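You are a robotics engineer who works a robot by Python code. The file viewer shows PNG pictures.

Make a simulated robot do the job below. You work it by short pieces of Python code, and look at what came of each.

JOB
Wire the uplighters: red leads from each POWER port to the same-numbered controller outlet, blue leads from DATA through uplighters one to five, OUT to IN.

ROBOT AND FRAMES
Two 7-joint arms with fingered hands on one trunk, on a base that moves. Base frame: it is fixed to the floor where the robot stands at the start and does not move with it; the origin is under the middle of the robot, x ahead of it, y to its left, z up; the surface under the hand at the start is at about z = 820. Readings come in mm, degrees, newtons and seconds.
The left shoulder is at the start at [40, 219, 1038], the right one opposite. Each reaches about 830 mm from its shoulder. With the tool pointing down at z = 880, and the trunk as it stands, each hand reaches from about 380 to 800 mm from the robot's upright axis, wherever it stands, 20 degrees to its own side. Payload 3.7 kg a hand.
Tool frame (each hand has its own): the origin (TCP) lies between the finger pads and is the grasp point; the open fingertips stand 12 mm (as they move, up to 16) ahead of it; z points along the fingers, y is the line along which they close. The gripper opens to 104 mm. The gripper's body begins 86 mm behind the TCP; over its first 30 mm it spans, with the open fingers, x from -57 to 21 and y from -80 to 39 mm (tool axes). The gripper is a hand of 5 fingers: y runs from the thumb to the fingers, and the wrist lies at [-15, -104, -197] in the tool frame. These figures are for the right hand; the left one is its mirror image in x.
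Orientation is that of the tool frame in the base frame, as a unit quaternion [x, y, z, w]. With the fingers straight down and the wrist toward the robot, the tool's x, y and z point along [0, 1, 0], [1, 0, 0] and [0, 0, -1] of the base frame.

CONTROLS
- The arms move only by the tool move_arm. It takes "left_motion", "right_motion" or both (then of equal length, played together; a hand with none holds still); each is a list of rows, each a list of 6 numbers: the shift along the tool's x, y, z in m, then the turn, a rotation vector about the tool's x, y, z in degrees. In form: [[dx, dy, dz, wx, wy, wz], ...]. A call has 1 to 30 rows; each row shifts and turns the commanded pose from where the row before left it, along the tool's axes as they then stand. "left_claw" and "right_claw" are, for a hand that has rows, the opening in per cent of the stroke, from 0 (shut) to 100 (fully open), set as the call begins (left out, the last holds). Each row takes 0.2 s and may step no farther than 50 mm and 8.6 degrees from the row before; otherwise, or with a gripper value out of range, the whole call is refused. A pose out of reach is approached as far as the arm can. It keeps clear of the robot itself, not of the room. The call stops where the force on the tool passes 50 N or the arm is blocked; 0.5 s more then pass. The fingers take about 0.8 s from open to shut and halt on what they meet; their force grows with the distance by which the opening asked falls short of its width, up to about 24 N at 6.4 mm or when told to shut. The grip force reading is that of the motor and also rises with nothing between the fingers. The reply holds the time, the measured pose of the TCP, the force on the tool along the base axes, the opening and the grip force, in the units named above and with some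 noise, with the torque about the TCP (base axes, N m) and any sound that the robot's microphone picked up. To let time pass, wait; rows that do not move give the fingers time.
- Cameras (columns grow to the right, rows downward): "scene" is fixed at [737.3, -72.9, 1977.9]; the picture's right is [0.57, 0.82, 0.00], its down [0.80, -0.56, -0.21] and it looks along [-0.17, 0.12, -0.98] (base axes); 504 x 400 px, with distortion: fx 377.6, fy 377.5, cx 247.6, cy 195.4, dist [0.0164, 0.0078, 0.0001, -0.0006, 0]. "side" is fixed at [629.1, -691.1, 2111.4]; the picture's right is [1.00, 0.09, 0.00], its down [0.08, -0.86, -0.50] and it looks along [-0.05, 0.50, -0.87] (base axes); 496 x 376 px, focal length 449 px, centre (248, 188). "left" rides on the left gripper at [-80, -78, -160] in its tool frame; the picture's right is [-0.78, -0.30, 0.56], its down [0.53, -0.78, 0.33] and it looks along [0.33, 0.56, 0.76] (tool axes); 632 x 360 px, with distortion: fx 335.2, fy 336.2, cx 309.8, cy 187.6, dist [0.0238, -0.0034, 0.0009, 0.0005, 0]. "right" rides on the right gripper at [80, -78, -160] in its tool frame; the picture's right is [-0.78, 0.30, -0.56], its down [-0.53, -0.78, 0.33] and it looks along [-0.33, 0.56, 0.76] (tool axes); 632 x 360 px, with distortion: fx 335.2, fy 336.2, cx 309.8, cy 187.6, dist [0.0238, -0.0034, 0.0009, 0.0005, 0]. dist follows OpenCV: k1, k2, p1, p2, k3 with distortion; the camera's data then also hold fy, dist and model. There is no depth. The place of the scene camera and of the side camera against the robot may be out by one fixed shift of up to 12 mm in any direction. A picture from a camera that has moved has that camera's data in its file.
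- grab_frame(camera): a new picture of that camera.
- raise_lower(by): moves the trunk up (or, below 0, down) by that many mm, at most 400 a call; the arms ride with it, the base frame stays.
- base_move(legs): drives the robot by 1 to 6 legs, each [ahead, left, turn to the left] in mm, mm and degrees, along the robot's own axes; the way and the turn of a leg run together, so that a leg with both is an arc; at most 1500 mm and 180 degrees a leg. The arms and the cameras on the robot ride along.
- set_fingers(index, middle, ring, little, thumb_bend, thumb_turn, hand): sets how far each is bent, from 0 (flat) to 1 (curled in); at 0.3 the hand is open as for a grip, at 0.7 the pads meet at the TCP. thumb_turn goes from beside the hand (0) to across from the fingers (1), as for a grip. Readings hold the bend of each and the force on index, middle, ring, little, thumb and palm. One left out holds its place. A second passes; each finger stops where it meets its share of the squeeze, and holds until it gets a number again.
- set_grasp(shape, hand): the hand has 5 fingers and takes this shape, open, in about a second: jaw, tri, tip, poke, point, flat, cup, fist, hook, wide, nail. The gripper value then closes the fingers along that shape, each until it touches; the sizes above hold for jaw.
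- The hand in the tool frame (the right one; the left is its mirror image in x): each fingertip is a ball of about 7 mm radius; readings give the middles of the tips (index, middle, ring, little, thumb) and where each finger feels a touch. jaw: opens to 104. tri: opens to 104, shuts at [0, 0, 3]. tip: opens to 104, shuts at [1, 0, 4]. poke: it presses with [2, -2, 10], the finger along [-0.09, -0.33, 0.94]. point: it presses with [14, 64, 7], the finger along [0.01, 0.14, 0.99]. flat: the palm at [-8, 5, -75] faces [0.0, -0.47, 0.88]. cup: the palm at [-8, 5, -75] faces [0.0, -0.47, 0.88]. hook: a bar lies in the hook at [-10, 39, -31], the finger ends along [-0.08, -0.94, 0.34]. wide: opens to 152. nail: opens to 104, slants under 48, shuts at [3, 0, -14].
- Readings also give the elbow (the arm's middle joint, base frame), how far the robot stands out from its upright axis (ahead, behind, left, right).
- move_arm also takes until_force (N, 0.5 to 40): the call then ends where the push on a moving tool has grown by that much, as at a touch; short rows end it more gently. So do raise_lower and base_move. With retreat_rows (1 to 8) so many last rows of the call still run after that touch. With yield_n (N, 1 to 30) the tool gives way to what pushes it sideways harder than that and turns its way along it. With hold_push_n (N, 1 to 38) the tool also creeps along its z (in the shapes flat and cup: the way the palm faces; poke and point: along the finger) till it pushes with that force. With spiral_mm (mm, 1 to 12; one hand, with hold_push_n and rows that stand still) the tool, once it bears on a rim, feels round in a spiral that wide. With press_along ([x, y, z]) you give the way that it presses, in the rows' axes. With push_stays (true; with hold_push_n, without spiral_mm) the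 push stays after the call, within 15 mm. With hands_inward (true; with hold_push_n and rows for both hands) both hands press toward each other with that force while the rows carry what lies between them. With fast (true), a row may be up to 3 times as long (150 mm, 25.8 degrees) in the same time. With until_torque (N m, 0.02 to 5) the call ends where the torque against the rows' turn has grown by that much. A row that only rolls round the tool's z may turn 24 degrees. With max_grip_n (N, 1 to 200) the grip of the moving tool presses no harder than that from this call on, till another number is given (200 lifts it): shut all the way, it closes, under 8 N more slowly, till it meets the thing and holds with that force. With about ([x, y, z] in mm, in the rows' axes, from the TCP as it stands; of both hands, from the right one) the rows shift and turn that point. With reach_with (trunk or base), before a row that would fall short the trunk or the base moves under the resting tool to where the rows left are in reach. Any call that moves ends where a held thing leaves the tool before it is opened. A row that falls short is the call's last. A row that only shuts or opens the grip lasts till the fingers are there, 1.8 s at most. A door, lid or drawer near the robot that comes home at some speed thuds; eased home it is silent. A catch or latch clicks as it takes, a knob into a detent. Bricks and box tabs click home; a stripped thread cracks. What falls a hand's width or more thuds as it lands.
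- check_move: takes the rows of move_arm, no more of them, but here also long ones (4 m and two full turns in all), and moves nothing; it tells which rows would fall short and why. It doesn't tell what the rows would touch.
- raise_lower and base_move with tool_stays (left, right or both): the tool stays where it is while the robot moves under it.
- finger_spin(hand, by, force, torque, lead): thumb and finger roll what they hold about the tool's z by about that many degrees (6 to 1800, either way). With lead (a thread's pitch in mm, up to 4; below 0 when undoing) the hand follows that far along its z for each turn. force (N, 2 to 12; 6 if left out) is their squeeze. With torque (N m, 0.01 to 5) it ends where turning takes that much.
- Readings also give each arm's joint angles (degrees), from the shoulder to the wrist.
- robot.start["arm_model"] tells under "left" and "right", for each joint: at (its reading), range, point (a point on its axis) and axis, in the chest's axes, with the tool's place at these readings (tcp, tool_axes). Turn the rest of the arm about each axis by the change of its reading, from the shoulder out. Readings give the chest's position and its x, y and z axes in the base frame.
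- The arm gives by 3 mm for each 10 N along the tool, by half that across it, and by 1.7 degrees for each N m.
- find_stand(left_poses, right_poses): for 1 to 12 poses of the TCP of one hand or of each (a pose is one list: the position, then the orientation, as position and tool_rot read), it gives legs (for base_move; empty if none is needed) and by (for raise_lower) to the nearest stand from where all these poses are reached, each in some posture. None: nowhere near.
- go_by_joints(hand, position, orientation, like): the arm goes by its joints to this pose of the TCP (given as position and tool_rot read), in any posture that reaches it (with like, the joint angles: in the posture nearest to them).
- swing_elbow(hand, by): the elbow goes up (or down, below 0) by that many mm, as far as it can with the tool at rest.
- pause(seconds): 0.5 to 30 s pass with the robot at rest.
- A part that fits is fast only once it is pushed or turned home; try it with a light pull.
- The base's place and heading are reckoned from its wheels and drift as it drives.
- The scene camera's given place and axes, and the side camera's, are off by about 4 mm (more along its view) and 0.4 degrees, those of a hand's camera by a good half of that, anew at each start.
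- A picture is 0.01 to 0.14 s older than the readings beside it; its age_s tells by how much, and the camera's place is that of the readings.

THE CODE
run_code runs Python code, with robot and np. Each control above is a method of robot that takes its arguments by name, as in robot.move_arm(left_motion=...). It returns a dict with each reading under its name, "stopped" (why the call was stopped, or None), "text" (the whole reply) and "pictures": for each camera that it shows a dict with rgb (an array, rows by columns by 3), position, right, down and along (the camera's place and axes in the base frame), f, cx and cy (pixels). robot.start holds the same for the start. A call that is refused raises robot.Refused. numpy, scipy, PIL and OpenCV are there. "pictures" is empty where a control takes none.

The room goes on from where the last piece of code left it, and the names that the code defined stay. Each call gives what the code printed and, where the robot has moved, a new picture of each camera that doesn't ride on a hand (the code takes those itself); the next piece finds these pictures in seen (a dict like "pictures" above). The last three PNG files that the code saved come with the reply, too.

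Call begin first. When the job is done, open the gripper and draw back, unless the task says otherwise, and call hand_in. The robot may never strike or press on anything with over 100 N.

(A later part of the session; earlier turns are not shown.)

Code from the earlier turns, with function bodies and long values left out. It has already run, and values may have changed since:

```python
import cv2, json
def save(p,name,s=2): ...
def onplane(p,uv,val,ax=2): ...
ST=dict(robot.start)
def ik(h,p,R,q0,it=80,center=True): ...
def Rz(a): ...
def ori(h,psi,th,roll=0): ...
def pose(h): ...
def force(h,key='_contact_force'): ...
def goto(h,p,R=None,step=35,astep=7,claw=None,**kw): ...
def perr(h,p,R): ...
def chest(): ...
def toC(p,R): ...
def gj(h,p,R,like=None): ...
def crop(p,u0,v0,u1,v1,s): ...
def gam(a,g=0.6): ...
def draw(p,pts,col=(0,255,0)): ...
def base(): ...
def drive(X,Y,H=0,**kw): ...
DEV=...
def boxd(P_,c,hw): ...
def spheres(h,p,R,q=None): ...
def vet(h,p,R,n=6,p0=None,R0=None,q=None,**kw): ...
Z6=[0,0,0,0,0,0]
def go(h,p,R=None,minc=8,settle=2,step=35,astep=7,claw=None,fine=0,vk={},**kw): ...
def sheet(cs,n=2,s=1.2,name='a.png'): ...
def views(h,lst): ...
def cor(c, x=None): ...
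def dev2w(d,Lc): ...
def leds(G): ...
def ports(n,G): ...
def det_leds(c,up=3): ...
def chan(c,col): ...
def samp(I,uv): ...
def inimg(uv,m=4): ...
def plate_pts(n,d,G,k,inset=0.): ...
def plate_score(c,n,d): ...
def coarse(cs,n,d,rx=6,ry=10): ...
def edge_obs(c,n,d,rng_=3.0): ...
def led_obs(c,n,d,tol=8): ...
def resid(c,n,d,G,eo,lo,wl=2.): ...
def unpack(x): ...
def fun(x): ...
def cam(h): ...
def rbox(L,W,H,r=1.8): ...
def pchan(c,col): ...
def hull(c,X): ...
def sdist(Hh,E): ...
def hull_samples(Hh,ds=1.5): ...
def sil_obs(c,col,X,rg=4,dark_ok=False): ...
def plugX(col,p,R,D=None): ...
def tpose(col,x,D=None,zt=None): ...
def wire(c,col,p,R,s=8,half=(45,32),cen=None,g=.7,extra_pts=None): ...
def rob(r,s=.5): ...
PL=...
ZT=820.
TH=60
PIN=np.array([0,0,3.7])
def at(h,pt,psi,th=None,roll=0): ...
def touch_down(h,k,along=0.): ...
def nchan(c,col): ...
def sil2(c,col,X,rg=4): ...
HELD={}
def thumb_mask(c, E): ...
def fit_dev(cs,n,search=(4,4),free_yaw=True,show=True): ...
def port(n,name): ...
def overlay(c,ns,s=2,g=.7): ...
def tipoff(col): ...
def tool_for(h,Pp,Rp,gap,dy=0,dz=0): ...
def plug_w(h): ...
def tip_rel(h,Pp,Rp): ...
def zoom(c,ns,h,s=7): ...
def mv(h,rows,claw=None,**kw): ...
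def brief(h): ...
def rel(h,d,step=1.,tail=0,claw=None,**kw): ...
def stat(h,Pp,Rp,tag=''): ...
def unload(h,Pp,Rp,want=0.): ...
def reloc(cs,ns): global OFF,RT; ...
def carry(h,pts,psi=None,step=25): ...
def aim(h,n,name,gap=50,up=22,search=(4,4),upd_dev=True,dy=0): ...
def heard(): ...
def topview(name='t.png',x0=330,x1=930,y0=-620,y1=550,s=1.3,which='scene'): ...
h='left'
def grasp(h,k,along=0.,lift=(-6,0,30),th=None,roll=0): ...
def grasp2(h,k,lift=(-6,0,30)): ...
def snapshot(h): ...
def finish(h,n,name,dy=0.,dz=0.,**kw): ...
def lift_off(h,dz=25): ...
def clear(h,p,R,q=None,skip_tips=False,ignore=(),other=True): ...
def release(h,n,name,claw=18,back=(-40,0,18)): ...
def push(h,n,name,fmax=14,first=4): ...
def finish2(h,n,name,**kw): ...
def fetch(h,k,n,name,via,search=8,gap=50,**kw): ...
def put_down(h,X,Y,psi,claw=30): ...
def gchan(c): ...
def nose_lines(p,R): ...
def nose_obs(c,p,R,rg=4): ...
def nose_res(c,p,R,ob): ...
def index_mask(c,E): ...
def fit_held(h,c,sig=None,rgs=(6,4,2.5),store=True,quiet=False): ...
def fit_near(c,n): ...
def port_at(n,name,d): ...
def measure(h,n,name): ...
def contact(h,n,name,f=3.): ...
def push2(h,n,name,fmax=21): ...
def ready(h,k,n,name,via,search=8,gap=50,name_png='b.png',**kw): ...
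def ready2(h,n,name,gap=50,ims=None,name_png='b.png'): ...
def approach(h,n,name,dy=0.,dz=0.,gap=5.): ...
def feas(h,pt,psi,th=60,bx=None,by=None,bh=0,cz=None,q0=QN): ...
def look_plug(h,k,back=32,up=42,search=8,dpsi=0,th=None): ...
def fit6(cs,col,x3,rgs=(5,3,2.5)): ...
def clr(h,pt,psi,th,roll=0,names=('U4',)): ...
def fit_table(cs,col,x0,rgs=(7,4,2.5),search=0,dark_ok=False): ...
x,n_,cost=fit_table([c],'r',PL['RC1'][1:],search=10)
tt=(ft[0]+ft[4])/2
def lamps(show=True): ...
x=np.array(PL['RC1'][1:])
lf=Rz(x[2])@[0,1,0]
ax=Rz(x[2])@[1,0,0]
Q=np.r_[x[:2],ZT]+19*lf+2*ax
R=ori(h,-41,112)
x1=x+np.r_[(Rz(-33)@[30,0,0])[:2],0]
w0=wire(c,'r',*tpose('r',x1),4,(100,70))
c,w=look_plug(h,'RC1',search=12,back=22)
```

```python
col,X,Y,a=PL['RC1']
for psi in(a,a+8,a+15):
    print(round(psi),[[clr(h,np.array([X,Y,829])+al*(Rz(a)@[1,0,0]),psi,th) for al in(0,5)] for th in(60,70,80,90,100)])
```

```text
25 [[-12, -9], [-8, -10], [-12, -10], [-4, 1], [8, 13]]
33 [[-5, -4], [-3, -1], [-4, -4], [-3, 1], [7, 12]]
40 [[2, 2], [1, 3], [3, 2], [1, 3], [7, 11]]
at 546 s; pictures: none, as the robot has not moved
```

```python
go(h,*at(h,[X+30,Y-10,885],a,90),settle=0,minc=6)
def grasp(h,k,along=0.,lift=(-6,0,30),th=None,roll=0):
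    col,X,Y,a=PL[k]; P0=np.array([X,Y,ZT])+along*(Rz(a)@[1,0,0]); P1=P0+1.0*ori(h,a,TH)[:,1]
    go(h,*at(h,P1+[0,0,32],a,th,roll),settle=0,minc=2)
    go(h,*at(h,P1+[0,0,15],a,th,roll),minc=0,step=9,fine=1)
    r=rel(h,[0,0,-10],until_force=2.5); p,R=pose(h); d=p+R@PIN-P0; print('touch: pinch',d,ST.get(h+'_touch'))
    if not r['stopped'] or not 6<d[2]<12: raise RuntimeError('odd touch')
    r=mv(h,[Z6]*4,0); return grasp2(h,k,lift)
c,w0=grasp(h,'RC1',along=3,lift=(12,0,28),th=100)
put_down(h,688,-82,8)
go(h,pose(h)[0]+[0,0,25],ori(h,8,75),settle=0)
c,w=look_plug(h,'RC1',search=10,back=25); save(np.hstack([w0[:480],w]),'a.png',.8)
```

```text
>> stopped in row 9 (force) 
touch: pinch [-0.2  0.4  9.4] [[-1.9, 7.2, 3.0], None, None, None, [-1.8, -7.9, 3.1]]
l t 555.4 p [ 647.4 -101.   861.4] F [-0.7 -0.   1. ] w 7.7 ff [23.7, 0.0, 0.0, 0.0, 23.6, 0.1] q [  84    7 -108   25  -96  108  -51]
[[-0.7, 8.2, 4.0], None, None, None, [0.6, -7.9, 3.5]]
held fit [ 1.1  0.7 -0.  -0.1 -0.1 -0.5] n 70 0 cost 0.032
Traceback (most recent call last):
  File "code72", line 11, in <module>
    put_down(h,688,-82,8)
    ~~~~~~~~^^^^^^^^^^^^^
  File "code42", line 4, in put_down
    go(h,np.array([X,Y,ZT+40])-R@H['p'],R,settle=0,step=15,minc=3)
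    ~~^^^^^^^^^^^^^^^^^^^^^^^^^^^^^^^^^^^^^^^^^^^^^^^^^^^^^^^^^^^^
  File "code11", line 50, in go
    if w[0]<minc or E>3: raise RuntimeError(f'vet failed {w} ikerr {E} margin {MG} q {q}')
                         ^^^^^^^^^^^^^^^^^^^^^^^^^^^^^^^^^^^^^^^^^^^^^^^^^^^^^^^^^^^^^^^^^
RuntimeError: vet failed (23.8, 'U3lamp', 22) ikerr 11.1 margin 0 q [  81.4   -3.  -104.4    2.  -109.8   98.7  -78.4]
at 556 s; pictures: scene, side
```

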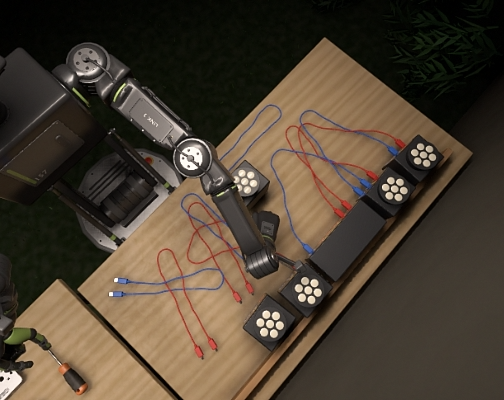

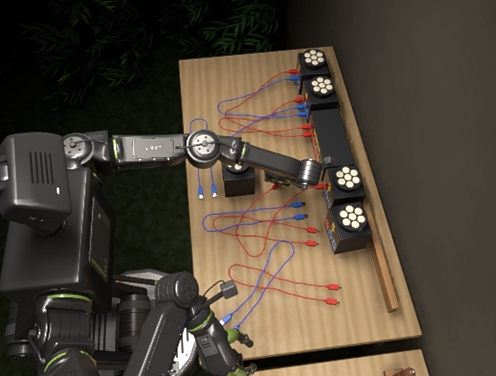

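```python
H=HELD[h]
for X,Y,ps in[(680,-80,0),(685,-80,-10),(675,-75,-5),(690,-75,-20)]:
    R=Rz(ps)@H['R'].T; o=ik(h,*toC(np.array([X,Y,ZT+8])-R@H['p'],R),ST[h+'_joint angles'],40); print(X,Y,ps,np.round(o[1:],1),o[0],[clr(h,[X,Y,829],ps,th) for th in(60,68)])
```

```text
680 -80 0 [ 0.   0.  17.3] [  80.3    4.6 -105.9   19.3 -109.9   95.3  -74.2] [0, 14]
685 -80 -10 [ 0.   0.  22.9] [  82.6   10.8 -108.5   34.  -110.4   92.1  -74.5] [-4, 12]
675 -75 -5 [ 0.   0.  20.6] [  82.8   11.8 -108.9   35.  -108.5   94.4  -70.4] [-11, 5]
690 -75 -20 [ 0.   0.  26.9] [  84.    15.6 -109.5   43.7 -113.2   88.1  -77.8] [-4, 14]
at 556 s; pictures: none, as the robot has not moved
```

```python
put_down(h,686,-82,-8)
go(h,pose(h)[0]+[0,0,25],ori(h,0,78),settle=0)
c,w=look_plug(h,'RC1',search=10,back=18,th=68); save(w,'a.png',.8); col,X,Y,a=PL['RC1']; print([clr(h,[X,Y,829],a,th) for th in(60,64,68,72)])
```

```text
>> stopped in row 12 (force) 
l t 561.2 p [688.8 -85.4 832.2] F [ 0.7 -0.2  0.5] w 7.3 ff [23.6, 0.0, 0.1, 0.0, 23.6, 0.0] q [  84    9 -113   31 -105   92  -73]
Traceback (most recent call last):
  File "code74", line 4, in <module>
    c,w=look_plug(h,'RC1',search=10,back=18,th=68); save(w,'a.png',.8); col,X,Y,a=PL['RC1']; print([clr(h,[X,Y,829],a,th) for th in(60,64,68,72)])
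        ~~~~~~~~~^^^^^^^^^^^^^^^^^^^^^^^^^^^^^^^^^
  File "code55", line 8, in look_plug
    go(h,*at(h,np.array([X,Y,ZT+up])-back*fw+8*lat,a+dpsi,th),settle=3,claw=27)
    ~~^^^^^^^^^^^^^^^^^^^^^^^^^^^^^^^^^^^^^^^^^^^^^^^^^^^^^^^^^^^^^^^^^^^^^^^^^
  File "code11", line 50, in go
    if w[0]<minc or E>3: raise RuntimeError(f'vet failed {w} ikerr {E} margin {MG} q {q}')
                         ^^^^^^^^^^^^^^^^^^^^^^^^^^^^^^^^^^^^^^^^^^^^^^^^^^^^^^^^^^^^^^^^^
RuntimeError: vet failed (6.4, 'U4', 12) ikerr 0.0 margin 26 q [  90.8   33.6 -113.4   87.3 -127.4   85.5  -26.3]
at 566 s; pictures: scene, side
```

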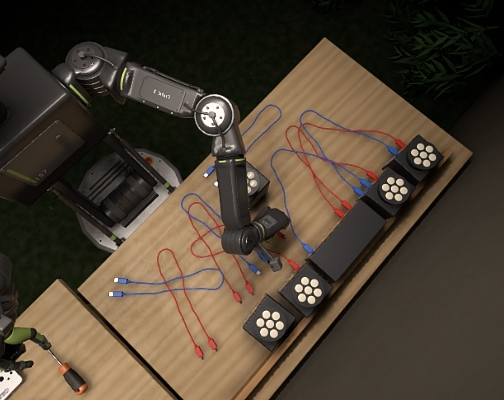

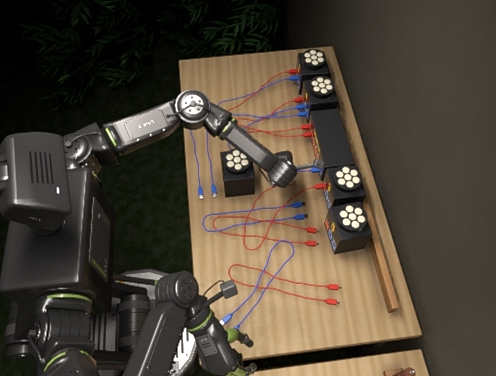

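```python
c,w=look_plug(h,'RC1',search=10,back=10,th=70,dpsi=10); save(w,'a.png',.8); col,X,Y,a=PL['RC1']; print([clr(h,[X,Y,829],a,th) for th in(60,64,68,72)])
```

```text
RC1 fit [693.3 -76.8   5.8] n 56 cost 0.06 shift [ 7.3  5.2 13.8]
[18, 24, 29, 35]
at 567 s; pictures: scene, side, a.png
```

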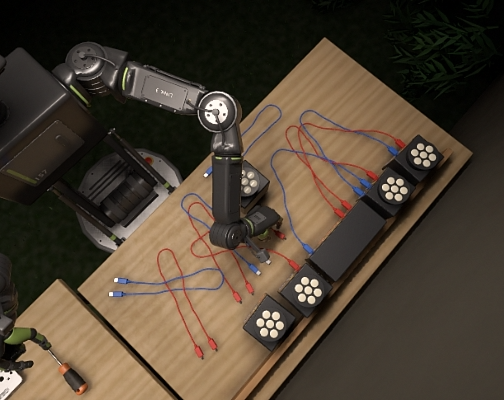

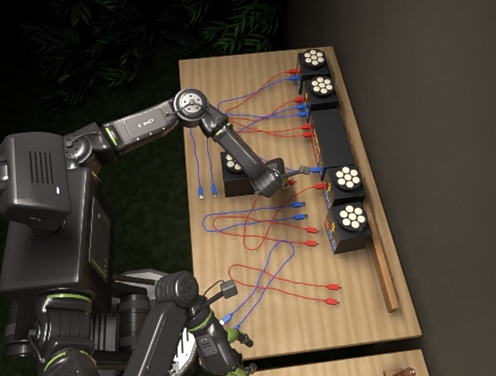

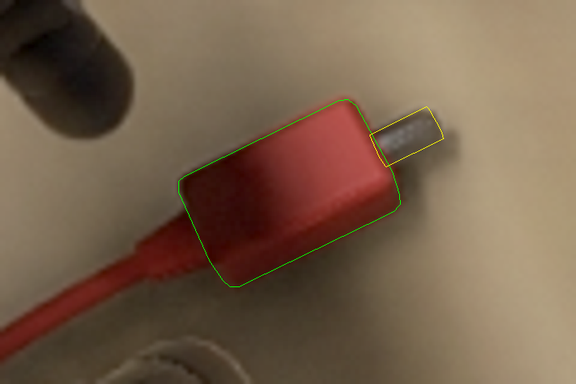

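```python
c,w0=grasp(h,'RC1',lift=(6,0,30))
carry(h,[(718,-70,890),(722,40,890)])
ready2(h,'C','3',ims=[w0]); topview()
```

```text
>> stopped in row 9 (force) 
touch: pinch [1.5 1.7 9.1] [None, None, None, None, [5.7, -24.1, 10.8]]
l t 576.7 p [699.8 -77.1 862.9] F [-0.5  0.   0.2] w 10.9 ff [10.3, 0.0, 0.2, 0.0, 10.3, 0.1] q [  90   27 -116   76 -126   86  -14]
[[-2.0, 5.6, 4.4], None, None, None, [-1.5, -8.8, 3.3]]
held fit [-0.4  1.1 -0.   0.   0.   0.1] n 70 0 cost 0.017
held fit [ 1.8 -0.8  0.  -0.  -0.1  3.5] n 60 0 cost 0.035
C fit [797.   30.4  -0.3] shift [ 0.3 -2.  -0.6] dz 0.06 edges 77 leds 0 cost 0.04
  seen: tip [-13.   -1.2   0.2] ang [ 0.1 -0.1 -2.1] dev shift [0.3 0.3] 71
  seen: tip [-5.8  0.   1.3] ang [ 0.2  0.1 -1.3] dev shift [-1.   2.1] 61
  >> stopped in row 11 (force) 
first tip [2.5 2.1 2.9] F [ 0.   0.1 -0.5] ff [19.5, 0.0, 0.1, 0.0, 19.3, 0.1] w 9.0
  seen: tip [ 2.1 -0.2  2.8] ang [ 0.3  0.2 -1.5] dev shift [-1.4  0.9] 47
at 589 s; pictures: scene, side, b.png, t.png
```

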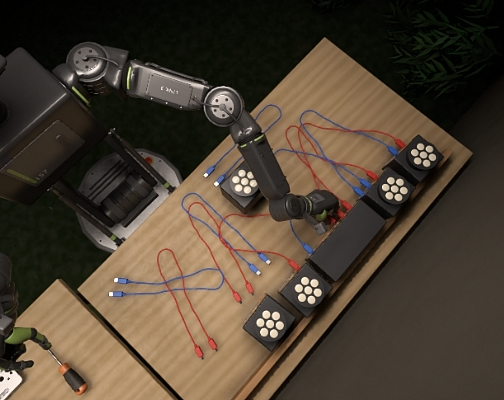

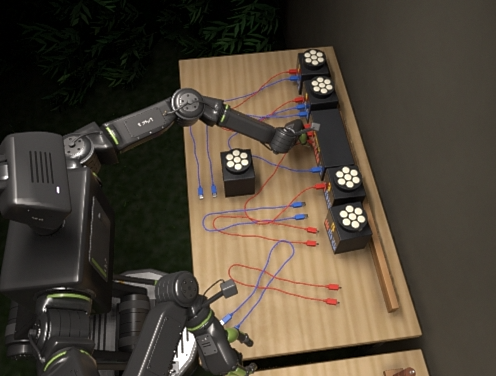

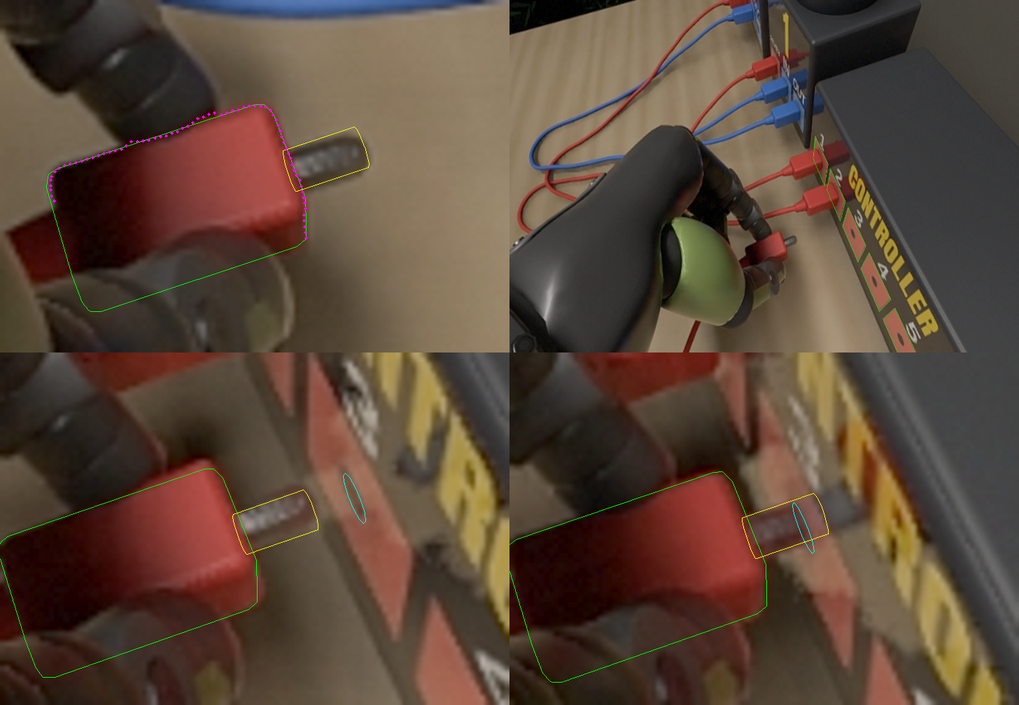

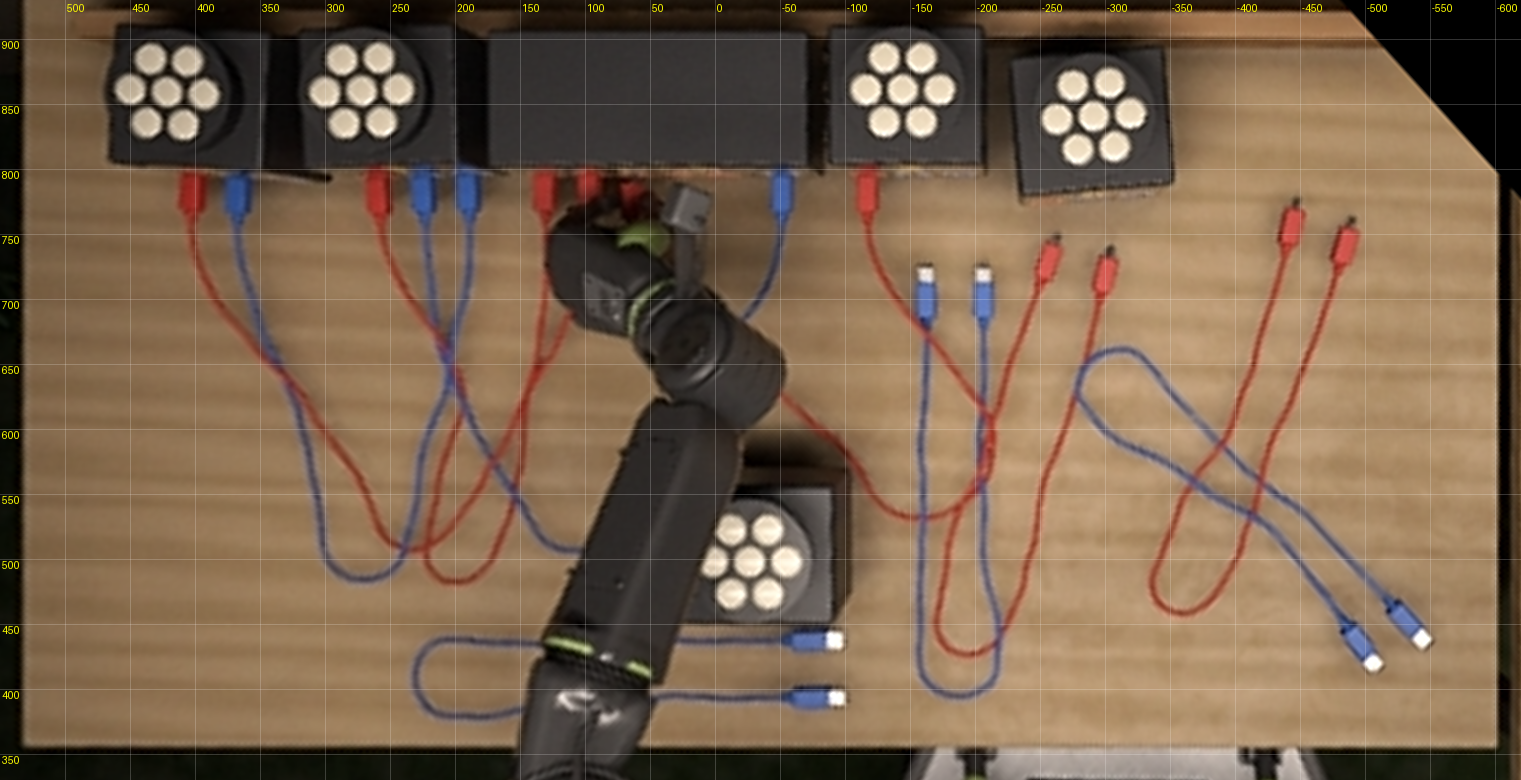

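```python
res=finish2(h,'C','3')
if res=='snap':
    lift_off(h); go(h,[715,-170,920],ori(h,0,60),settle=0)
    c,w=look_plug(h,'BD2',back=25,up=50); cA=c
    go(h,[690,-250,900],ori(h,0,55),settle=3); cB=cam(h)
    sheet([gam(cA['rgb'],.7),gam(cB['rgb'],.7)],1,1.6,'b.png')
```

```text
1.8:[-2.9  0.4  0.3] 3.4:[-6.7  0.3  0.3] 3.9:[-9.7  1.   0.7] 5.3:[-13.6  -0.5   1.9] 8.8:[-13.4   0.9   1.8] -7.8
RESULT skew
at 595 s; pictures: scene, side, a.png
```

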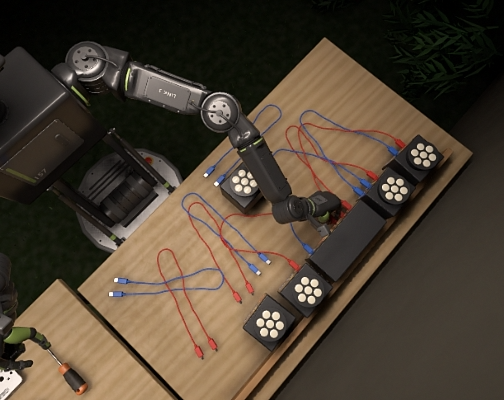

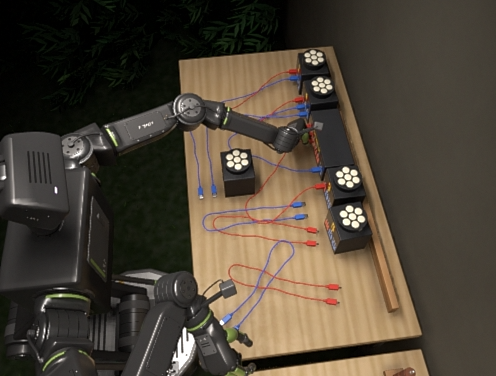

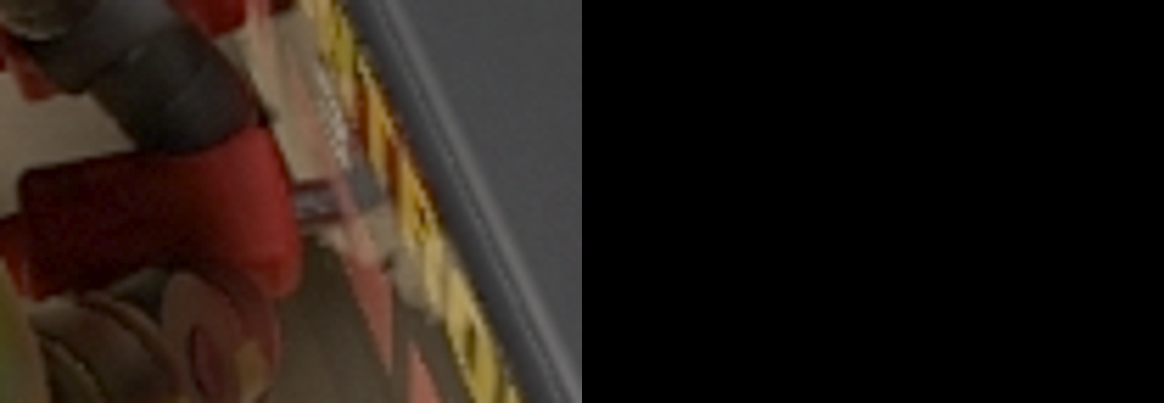

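```python
Pp,Rp=port('C','3'); ims=[]
def grip_info():
    ft=np.array(ST[h+'_fingertips']); print('   tips',ft[0],ft[4],'touch',ST.get(h+'_touch')[0],ST.get(h+'_touch')[4],'F',Rp.T@force(h),'ff',ST[h+'_finger forces'])
grip_info()
rel(h,Rp@[-4,0,0],step=1.5,tail=2); grip_info(); ims.append(snapshot(h))
rel(h,Rp@[-1.5,-2.5,0],step=1.,tail=2); grip_info(); ims.append(snapshot(h))
sheet(ims,2,.8)
```

```text
tips [-1.2  9.5  3.5] [  6.6 -12.1   1.5] touch [0.4, 7.6, 4.3] [4.8, -7.5, 2.7] F [-13.4   0.9   1.8] ff [21.6, 0.0, 0.0, 0.0, 23.6, 0.1]
   tips [-1.  10.   4.1] [  4.3 -12.3   2.4] touch [-1.0, 7.3, 4.1] [2.3, -7.6, 1.7] F [-6.2  0.2  1.3] ff [24.0, 0.0, 0.0, 0.0, 23.1, 0.1]
   tips [-1.  10.   4.1] [  2.1 -11.6   1.9] touch [-1.5, 7.3, 3.5] [2.0, -8.8, 1.9] F [-3.5  2.4  0. ] ff [24.6, 0.0, 0.0, 0.0, 22.5, 0.0]
at 597 s; pictures: scene, side, a.png
```

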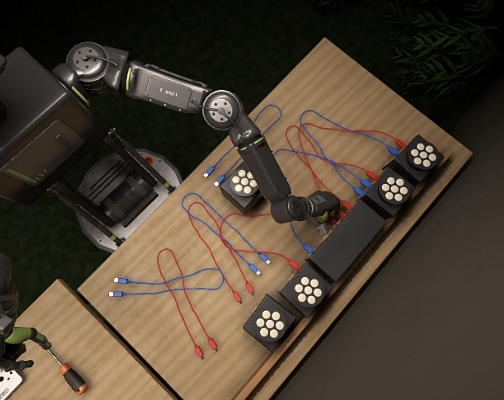

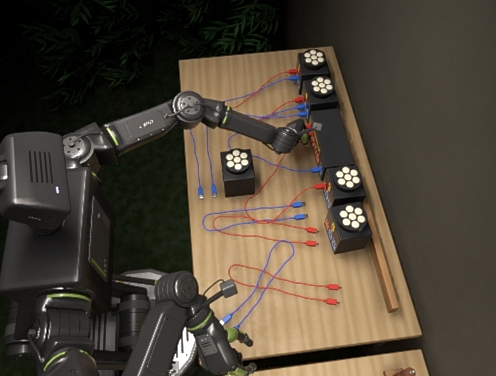

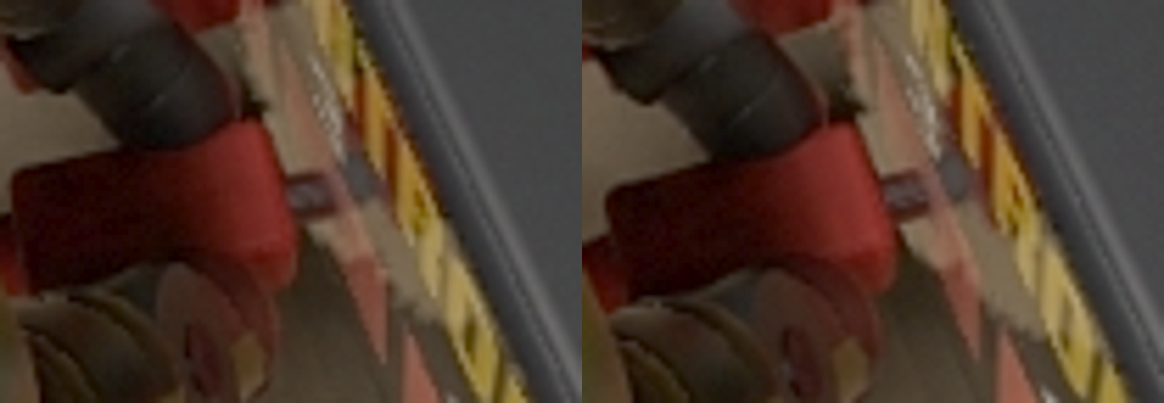

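```python
def skew(h):
    ft=np.array(ST[h+'_fingertips']); return (ft[0,0]-ft[4,0])*(1 if h=='left' else -1)
def push2(h,n,name,fmax=21):
    Pp,Rp=port(n,name); snap=False; F=Rp.T@force(h); log=[]; sg=1 if h=='left' else -1
    for i in range(22):
        sk=skew(h); fy=F[1]*sg
        dy=0.
        if sk<-2.4 and fy<4.5: dy=-min(1.,0.3*(-sk-1))
        elif sk>2 and fy>-3: dy=.6
        elif fy>3.2 or fy<-1.5: dy=float(np.clip(fy*.2,-.7,.7))
        dz=float(np.clip(F[2]*.25,-.7,.7)) if abs(F[2])>1.5 else 0
        r=rel(h,Rp@[2.5 if -F[0]<7 else 1.6,dy*sg,dz],step=.9,until_force=9,tail=1); snap|=bool(heard()); F=Rp.T@force(h)
        t=tip_rel(h,Pp,Rp)[0]; log.append(f'{t[0]:.1f}:{F}k{skew(h):.1f}{"S" if heard() else ""}')
        if -F[0]>fmax or (snap and -F[0]>8.5): break
        if abs(skew(h))>6 and not snap: print(' '.join(log)); return 'skew'
    print(' '.join(log))
    return 'snap' if snap else 'nosnap'
rel(h,Rp@[0,-1.0,0],step=1.,tail=2); grip_info()
res=finish2(h,'C','3')
```

```text
tips [-1.  10.   4.1] [  2.1 -11.6   1.9] touch [-0.7, 6.9, 3.6] [2.1, -8.0, 2.4] F [-3.8  3.   1.2] ff [24.7, 0.0, 0.0, 0.0, 22.2, 0.1]
6.7:[-7.7  2.9  0.6]k-3.1 8.3:[-10.3   5.    0.9]k-3.1 8.6:[-12.7   3.    1.8]k-3.7 8.9:[-14.    3.2   2. ]k-3.7 9.9:[-15.8   3.8   1.3]k-5.8 10.6:[-16.5   4.5   0.9]k-5.5 11.9:[-16.3   5.2   1. ]k-7.0
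RESULT skew
at 605 s; pictures: scene, side, a.png
```

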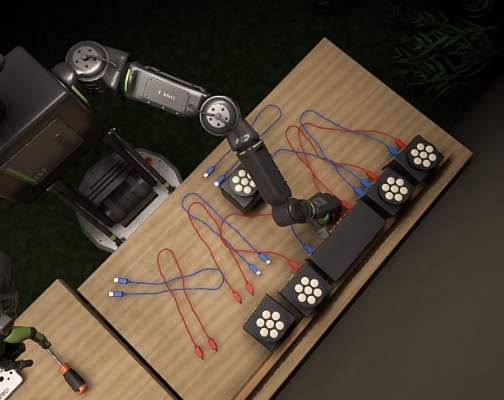

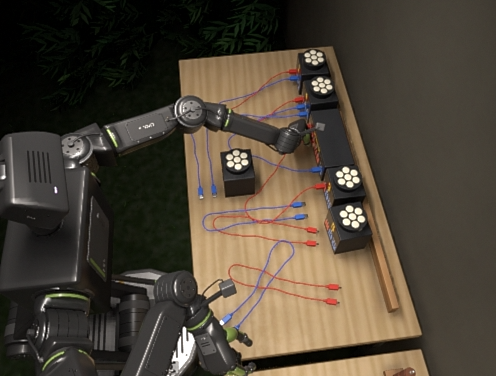

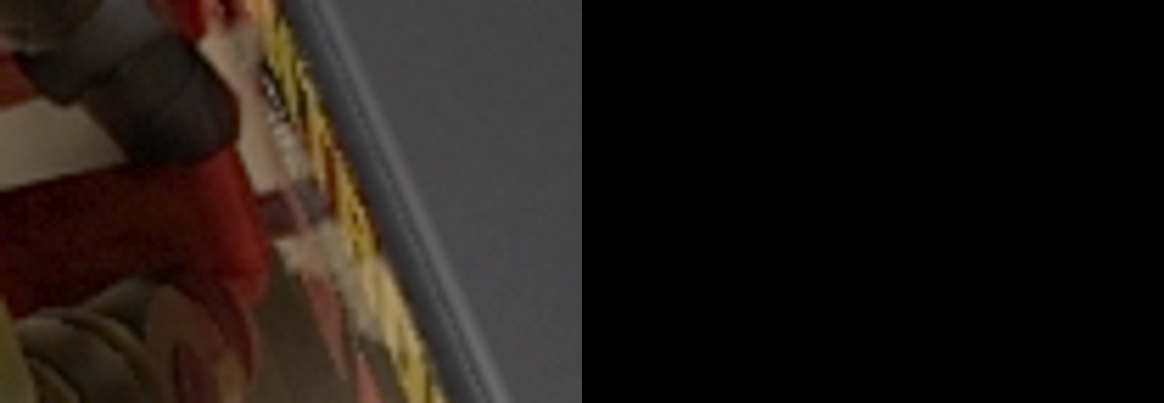

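```python
rel(h,Rp@[-7,0,0],step=1.5,tail=2); grip_info(); ims=[snapshot(h)]
rel(h,Rp@[-18,0,0],step=2.5,tail=2,until_force=12); grip_info(); ims.append(snapshot(h))
sheet(ims,2,.8)
c=cam(h); save(gam(c['rgb'],.7),'b.png',1.5)
```

```text
tips [-0.9 12.1  3.8] [  4.9 -10.9   0.5] touch [-0.2, 8.4, 4.4] [5.4, -5.9, 1.5] F [-5.1  5.7  1.4] ff [26.3, 0.0, 0.0, 0.0, 21.2, 0.0]
   tips [-1.6 10.5  4.6] [  4.2 -13.8   2.1] touch [-1.2, 6.1, 4.1] [2.9, -7.5, 2.1] F [-0.2  0.6 -0.9] ff [10.2, 0.0, 0.0, 0.0, 10.3, 0.0]
at 609 s; pictures: scene, side, a.png, b.png
```

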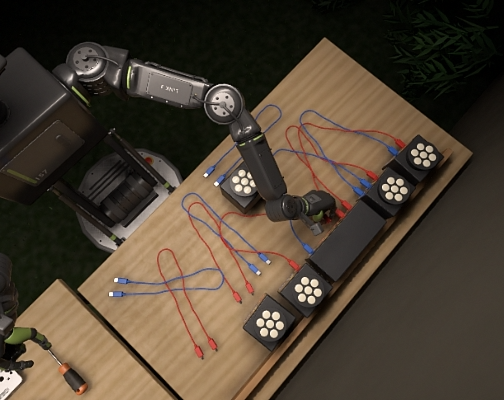

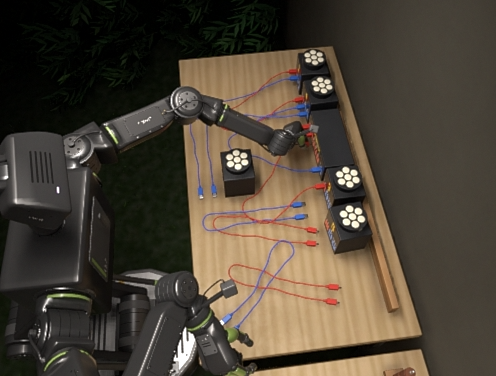

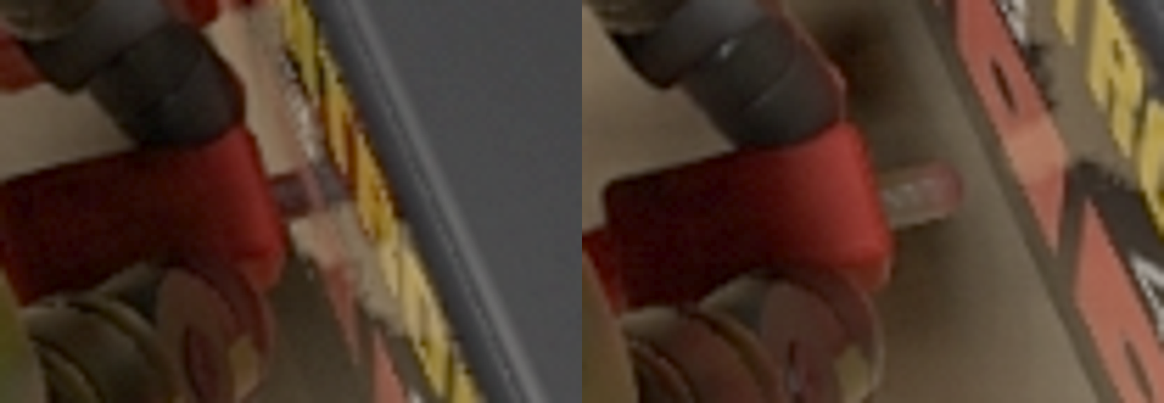

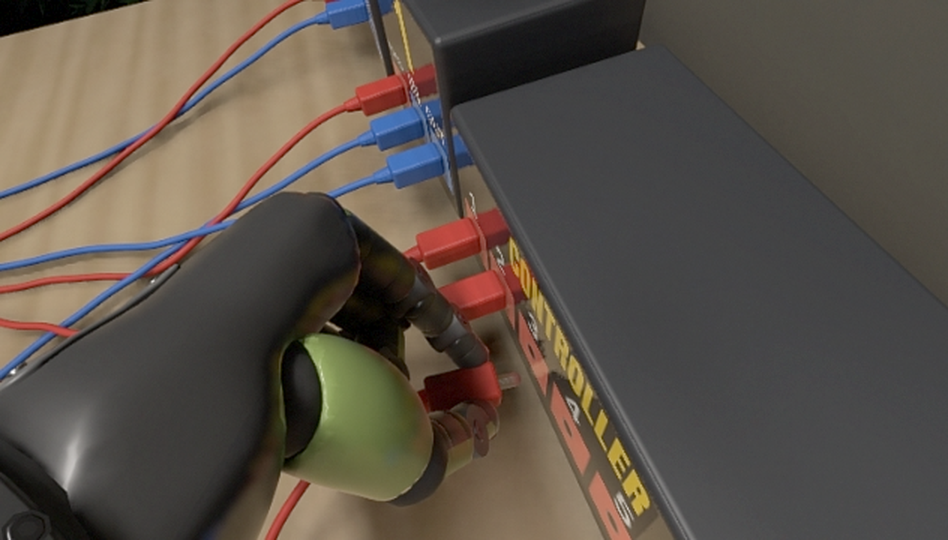

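```python
DZ=0.7
def push2(h,n,name,fmax=17):
    Pp,Rp=port(n,name); snap=False; F=Rp.T@force(h); log=[]; sg=1 if h=='left' else -1; low=0
    for i in range(22):
        sk=skew(h); fy=F[1]*sg; dy=0.; dz=0.
        if sk<-2.4 and fy<3.5: dy=-min(.9,0.3*(-sk-1))
        elif sk>2 and fy>-3: dy=.6
        elif fy>3.2 or fy<-1.8: dy=float(np.clip(fy*.2,-.7,.7))
        if -F[0]>10.5 and low<2.4: dz=-.8; low+=.8
        r=rel(h,Rp@[2.5 if -F[0]<7 else 1.5 if not dz else .9,dy*sg,dz],step=.9,until_force=9,tail=1); snap|=bool(heard()); F=Rp.T@force(h)
        t=tip_rel(h,Pp,Rp)[0]; log.append(f'{t[0]:.1f}/{t[2]:.1f}:{F}k{skew(h):.1f}{"S" if heard() else ""}')
        if -F[0]>fmax or (snap and -F[0]>8.5): break
        if abs(skew(h))>5.5 and not snap: print(' '.join(log)); return 'skew'
    print(' '.join(log))
    return 'snap' if snap else 'nosnap'
rel(h,[-18,-4,6],step=8)
put_down(h,732,40,18)
c,w=look_plug(h,'RC1',search=12,back=28,up=50); save(w,'a.png',.8)
```

```text
>> stopped in row 10 (force) 
l t 615.9 p [732.   40.5 834.8] F [ 0.8 -0.1  0.9] w 9.9 ff [12.1, 0.1, 0.0, 0.0, 13.1, 0.0] q [  83   28 -114   52 -124   78  -23]
RC1 fit [729.9  46.   22.1] n 67 cost 0.04 shift [-2.1  6.   4.1]
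at 620 s; pictures: scene, side, a.png
```

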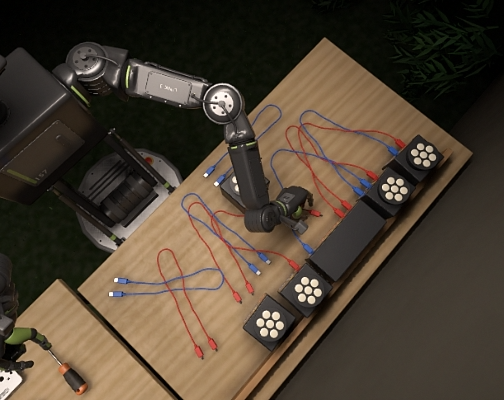

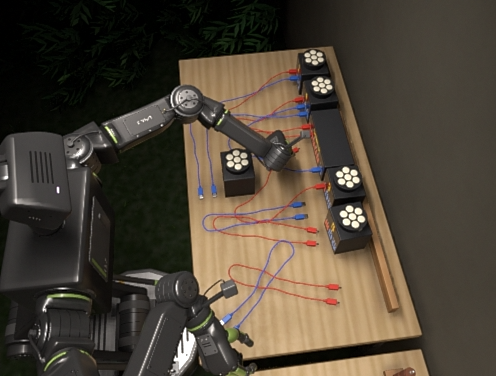

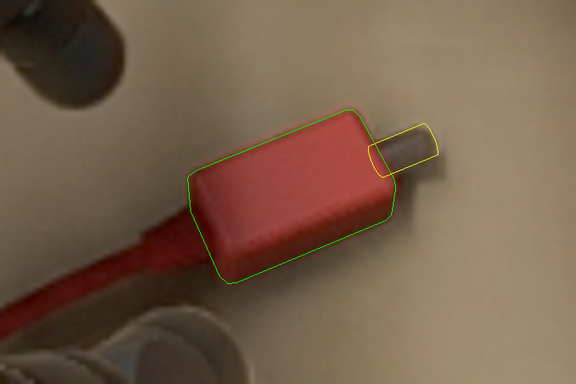

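```python
def grasp(h,k,along=0.,lift=(-6,0,30),th=None,roll=0):
    col,X,Y,a=PL[k]; P0=np.array([X,Y,ZT])+along*(Rz(a)@[1,0,0]); P1=P0+1.0*ori(h,a,TH)[:,1]
    go(h,*at(h,P1+[0,0,32],a,th,roll),settle=0,minc=2)
    go(h,*at(h,P1+[0,0,15],a,th,roll),minc=0,step=9,fine=1)
    r=rel(h,[0,0,-10],until_force=2.5); p,R=pose(h); d=p+R@PIN-P0; print('touch: pinch',d,ST.get(h+'_touch'))
    if not r['stopped'] or not 6<d[2]<12: raise RuntimeError('odd touch')
    rel(h,[0,0,-.6],tail=0)
    r=mv(h,[Z6]*4,0); print('closed F',force(h)); return grasp2(h,k,lift)
c,w0=grasp(h,'RC1',lift=(-6,0,36))
ready2(h,'C','3',ims=[w0])
```

```text
>> stopped in row 8 (force) 
touch: pinch [-2.4  0.4  9.1] [None, None, None, None, [6.2, -24.4, 12.3]]
closed F [0.4 0.8 1.1]
l t 627.5 p [721.7  43.  868.7] F [0.5 0.1 0.2] w 11.3 ff [10.4, 0.0, 0.0, 0.1, 10.4, 0.1] q [  87   29 -113   56 -122   85  -21]
[[-1.1, 7.5, 4.3], None, None, None, [-1.5, -8.0, 2.6]]
held fit [ 0.4 -0.5 -0.  -0.1 -0.   1.9] n 77 0 cost 0.022
held fit [ 1.1 -1.7  0.  -0.1 -0.1  3.6] n 77 0 cost 0.037
C fit [797.2  30.   -0.5] shift [ 0.2 -0.5 -0.2] dz -0.08 edges 80 leds 0 cost 0.03
  seen: tip [-12.9  -2.5   0.6] ang [-0.1  0.2 -2.6] dev shift [-1.   0.6] 74
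  seen: tip [-7.  -0.3  1.1] ang [ 0.1  0.1 -0. ] dev shift [-0.  -0.2] 67
  >> stopped in row 11 (force) 
first tip [0.1 1.3 0.3] F [-1.1 -0.2 -0.4] ff [15.8, 0.1, 0.0, 0.0, 14.4, 0.0] w 10.5
  seen: tip [1.7 0.8 0.2] ang [ 0.   0.2 -5.3] dev shift [-0.6  1.2] 53
at 638 s; pictures: scene, side, b.png
```

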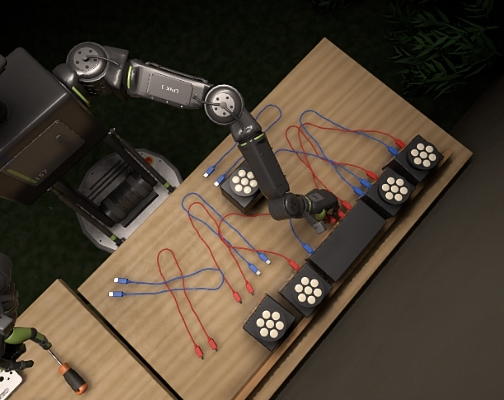

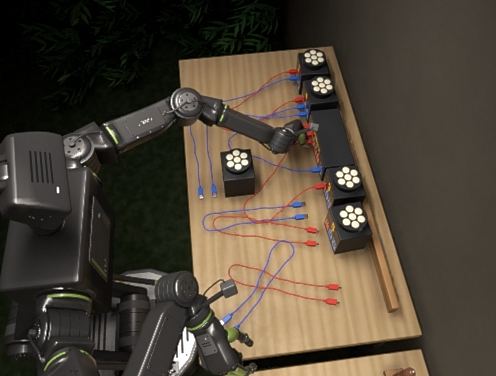

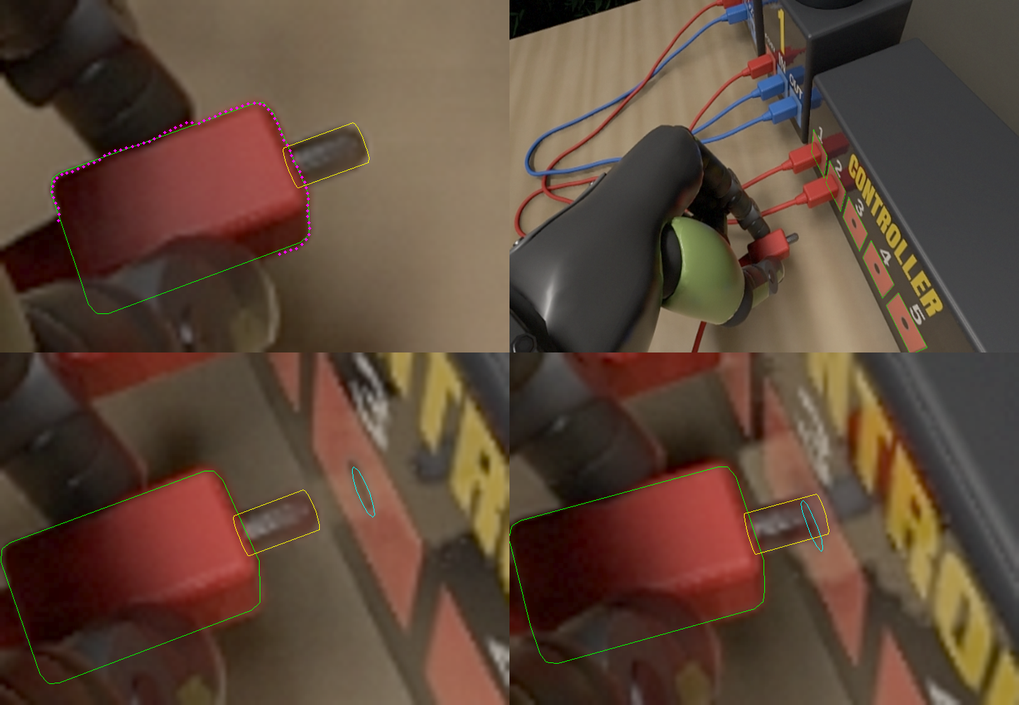

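```python
def straighten(h,n,name,a=None,tries=3):
    Pp,Rp=port(n,name); lev=tipoff(HELD[h]['col']); im=None
    for i in range(tries):
        if a is None or i>0: t,a,im=measure(h,n,name)
        if abs(a[2])<1.6: break
        rel(h,Rp@[.4,float(np.clip(np.radians(a[2])*lev*.85,-2.2,2.2)),0],step=1,tail=2)
    return im
im=straighten(h,'C','3'); save(im,'b.png',.7)
res=finish2(h,'C','3')
```

```text
seen: tip [1.8 1.6 0.3] ang [ 0.   0.2 -4. ] dev shift [-0.6  1.2] 53
  seen: tip [ 1.9  0.1 -0.3] ang [ 0.3  0.3 -2.3] dev shift [-0.5  0.5] 52
  seen: tip [ 2.   0.1 -0.6] ang [ 0.2  0.1 -1.4] dev shift [-0.7  0.9] 52
  >>  ['heard: snap']
3.7/0.9:[-5.2  2.4 -0.3]k-0.3 6.0/-1.0:[-7.   2.6  0.3]k-0.3 6.4/-0.8:[-7.9  3.4  0.9]k-1.1 8.3/0.8:[-11.4   1.3   1.4]k-1.6 10.6/-0.1:[-6.8  1.7  0.3]k0.0S 11.7/0.2:[-11.9   1.    1.1]k0.0
RESULT snap
l t 650.2 p [779.9  51.6 858.8] F [ 1.  -0.3  0.1] w 21.4 ff [0.9, 0.0, 0.1, 0.1, 0.1, 0.0] q [  85   31 -113   49 -126   62  -42]
C fit [796.2  30.8  -0.4] shift [-1.   0.8  0.1] dz -0.02 edges 70 leds 0 cost 0.04
at 653 s; pictures: scene, side, b.png, a.png
```

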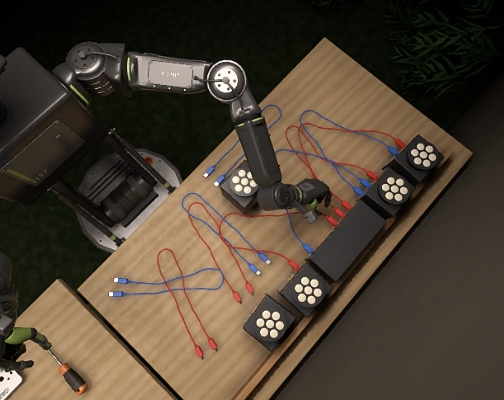

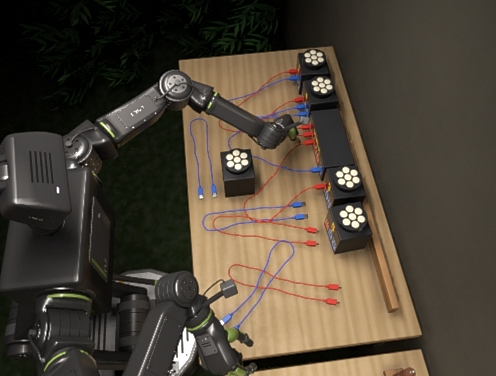

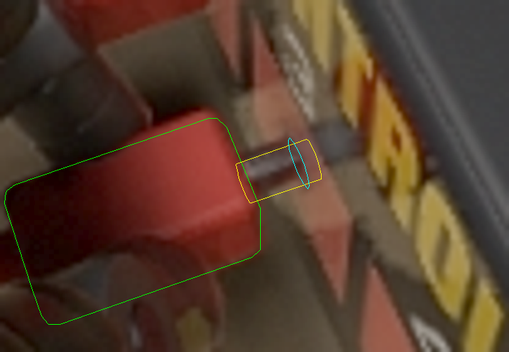

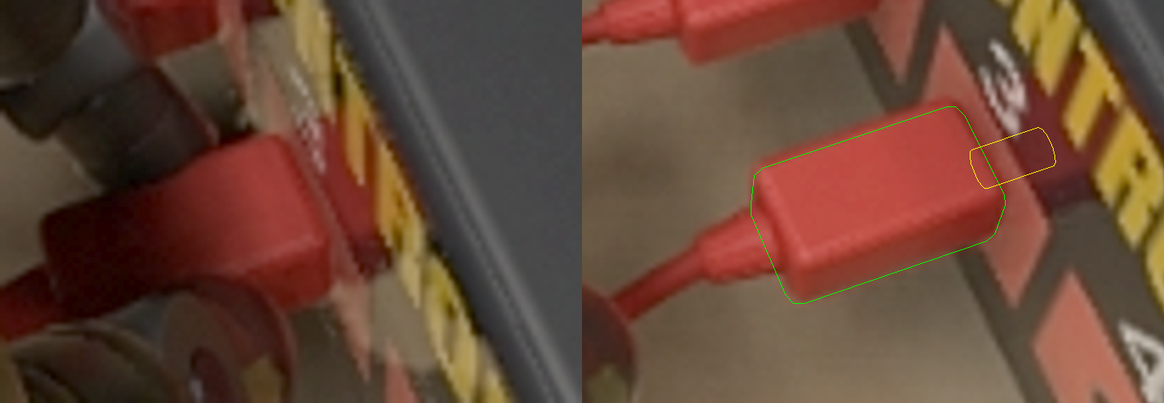

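```python
lift_off(h); go(h,[715,-170,920],ori(h,0,60),settle=0)
c,w=look_plug(h,'BD2',back=25,up=50); cA=c
go(h,[670,-260,900],ori(h,0,55),settle=3); cB=cam(h)
sheet([gam(cA['rgb'],.7),gam(cB['rgb'],.7)],1,1.6,'b.png')
x,n_,cost=fit_table([cB],'b',PL['BD1'][1:],search=8); print(x,n_,cost); PL['BD1'][1:]=list(x)
```

```text
BD2 fit [ 699.9 -206.2   -1.3] n 62 cost 0.37 shift [ 0.9  1.8 -1.3]
[ 701.1 -160.9   -2.9] 51 0.35
at 659 s; pictures: scene, side, b.png
```

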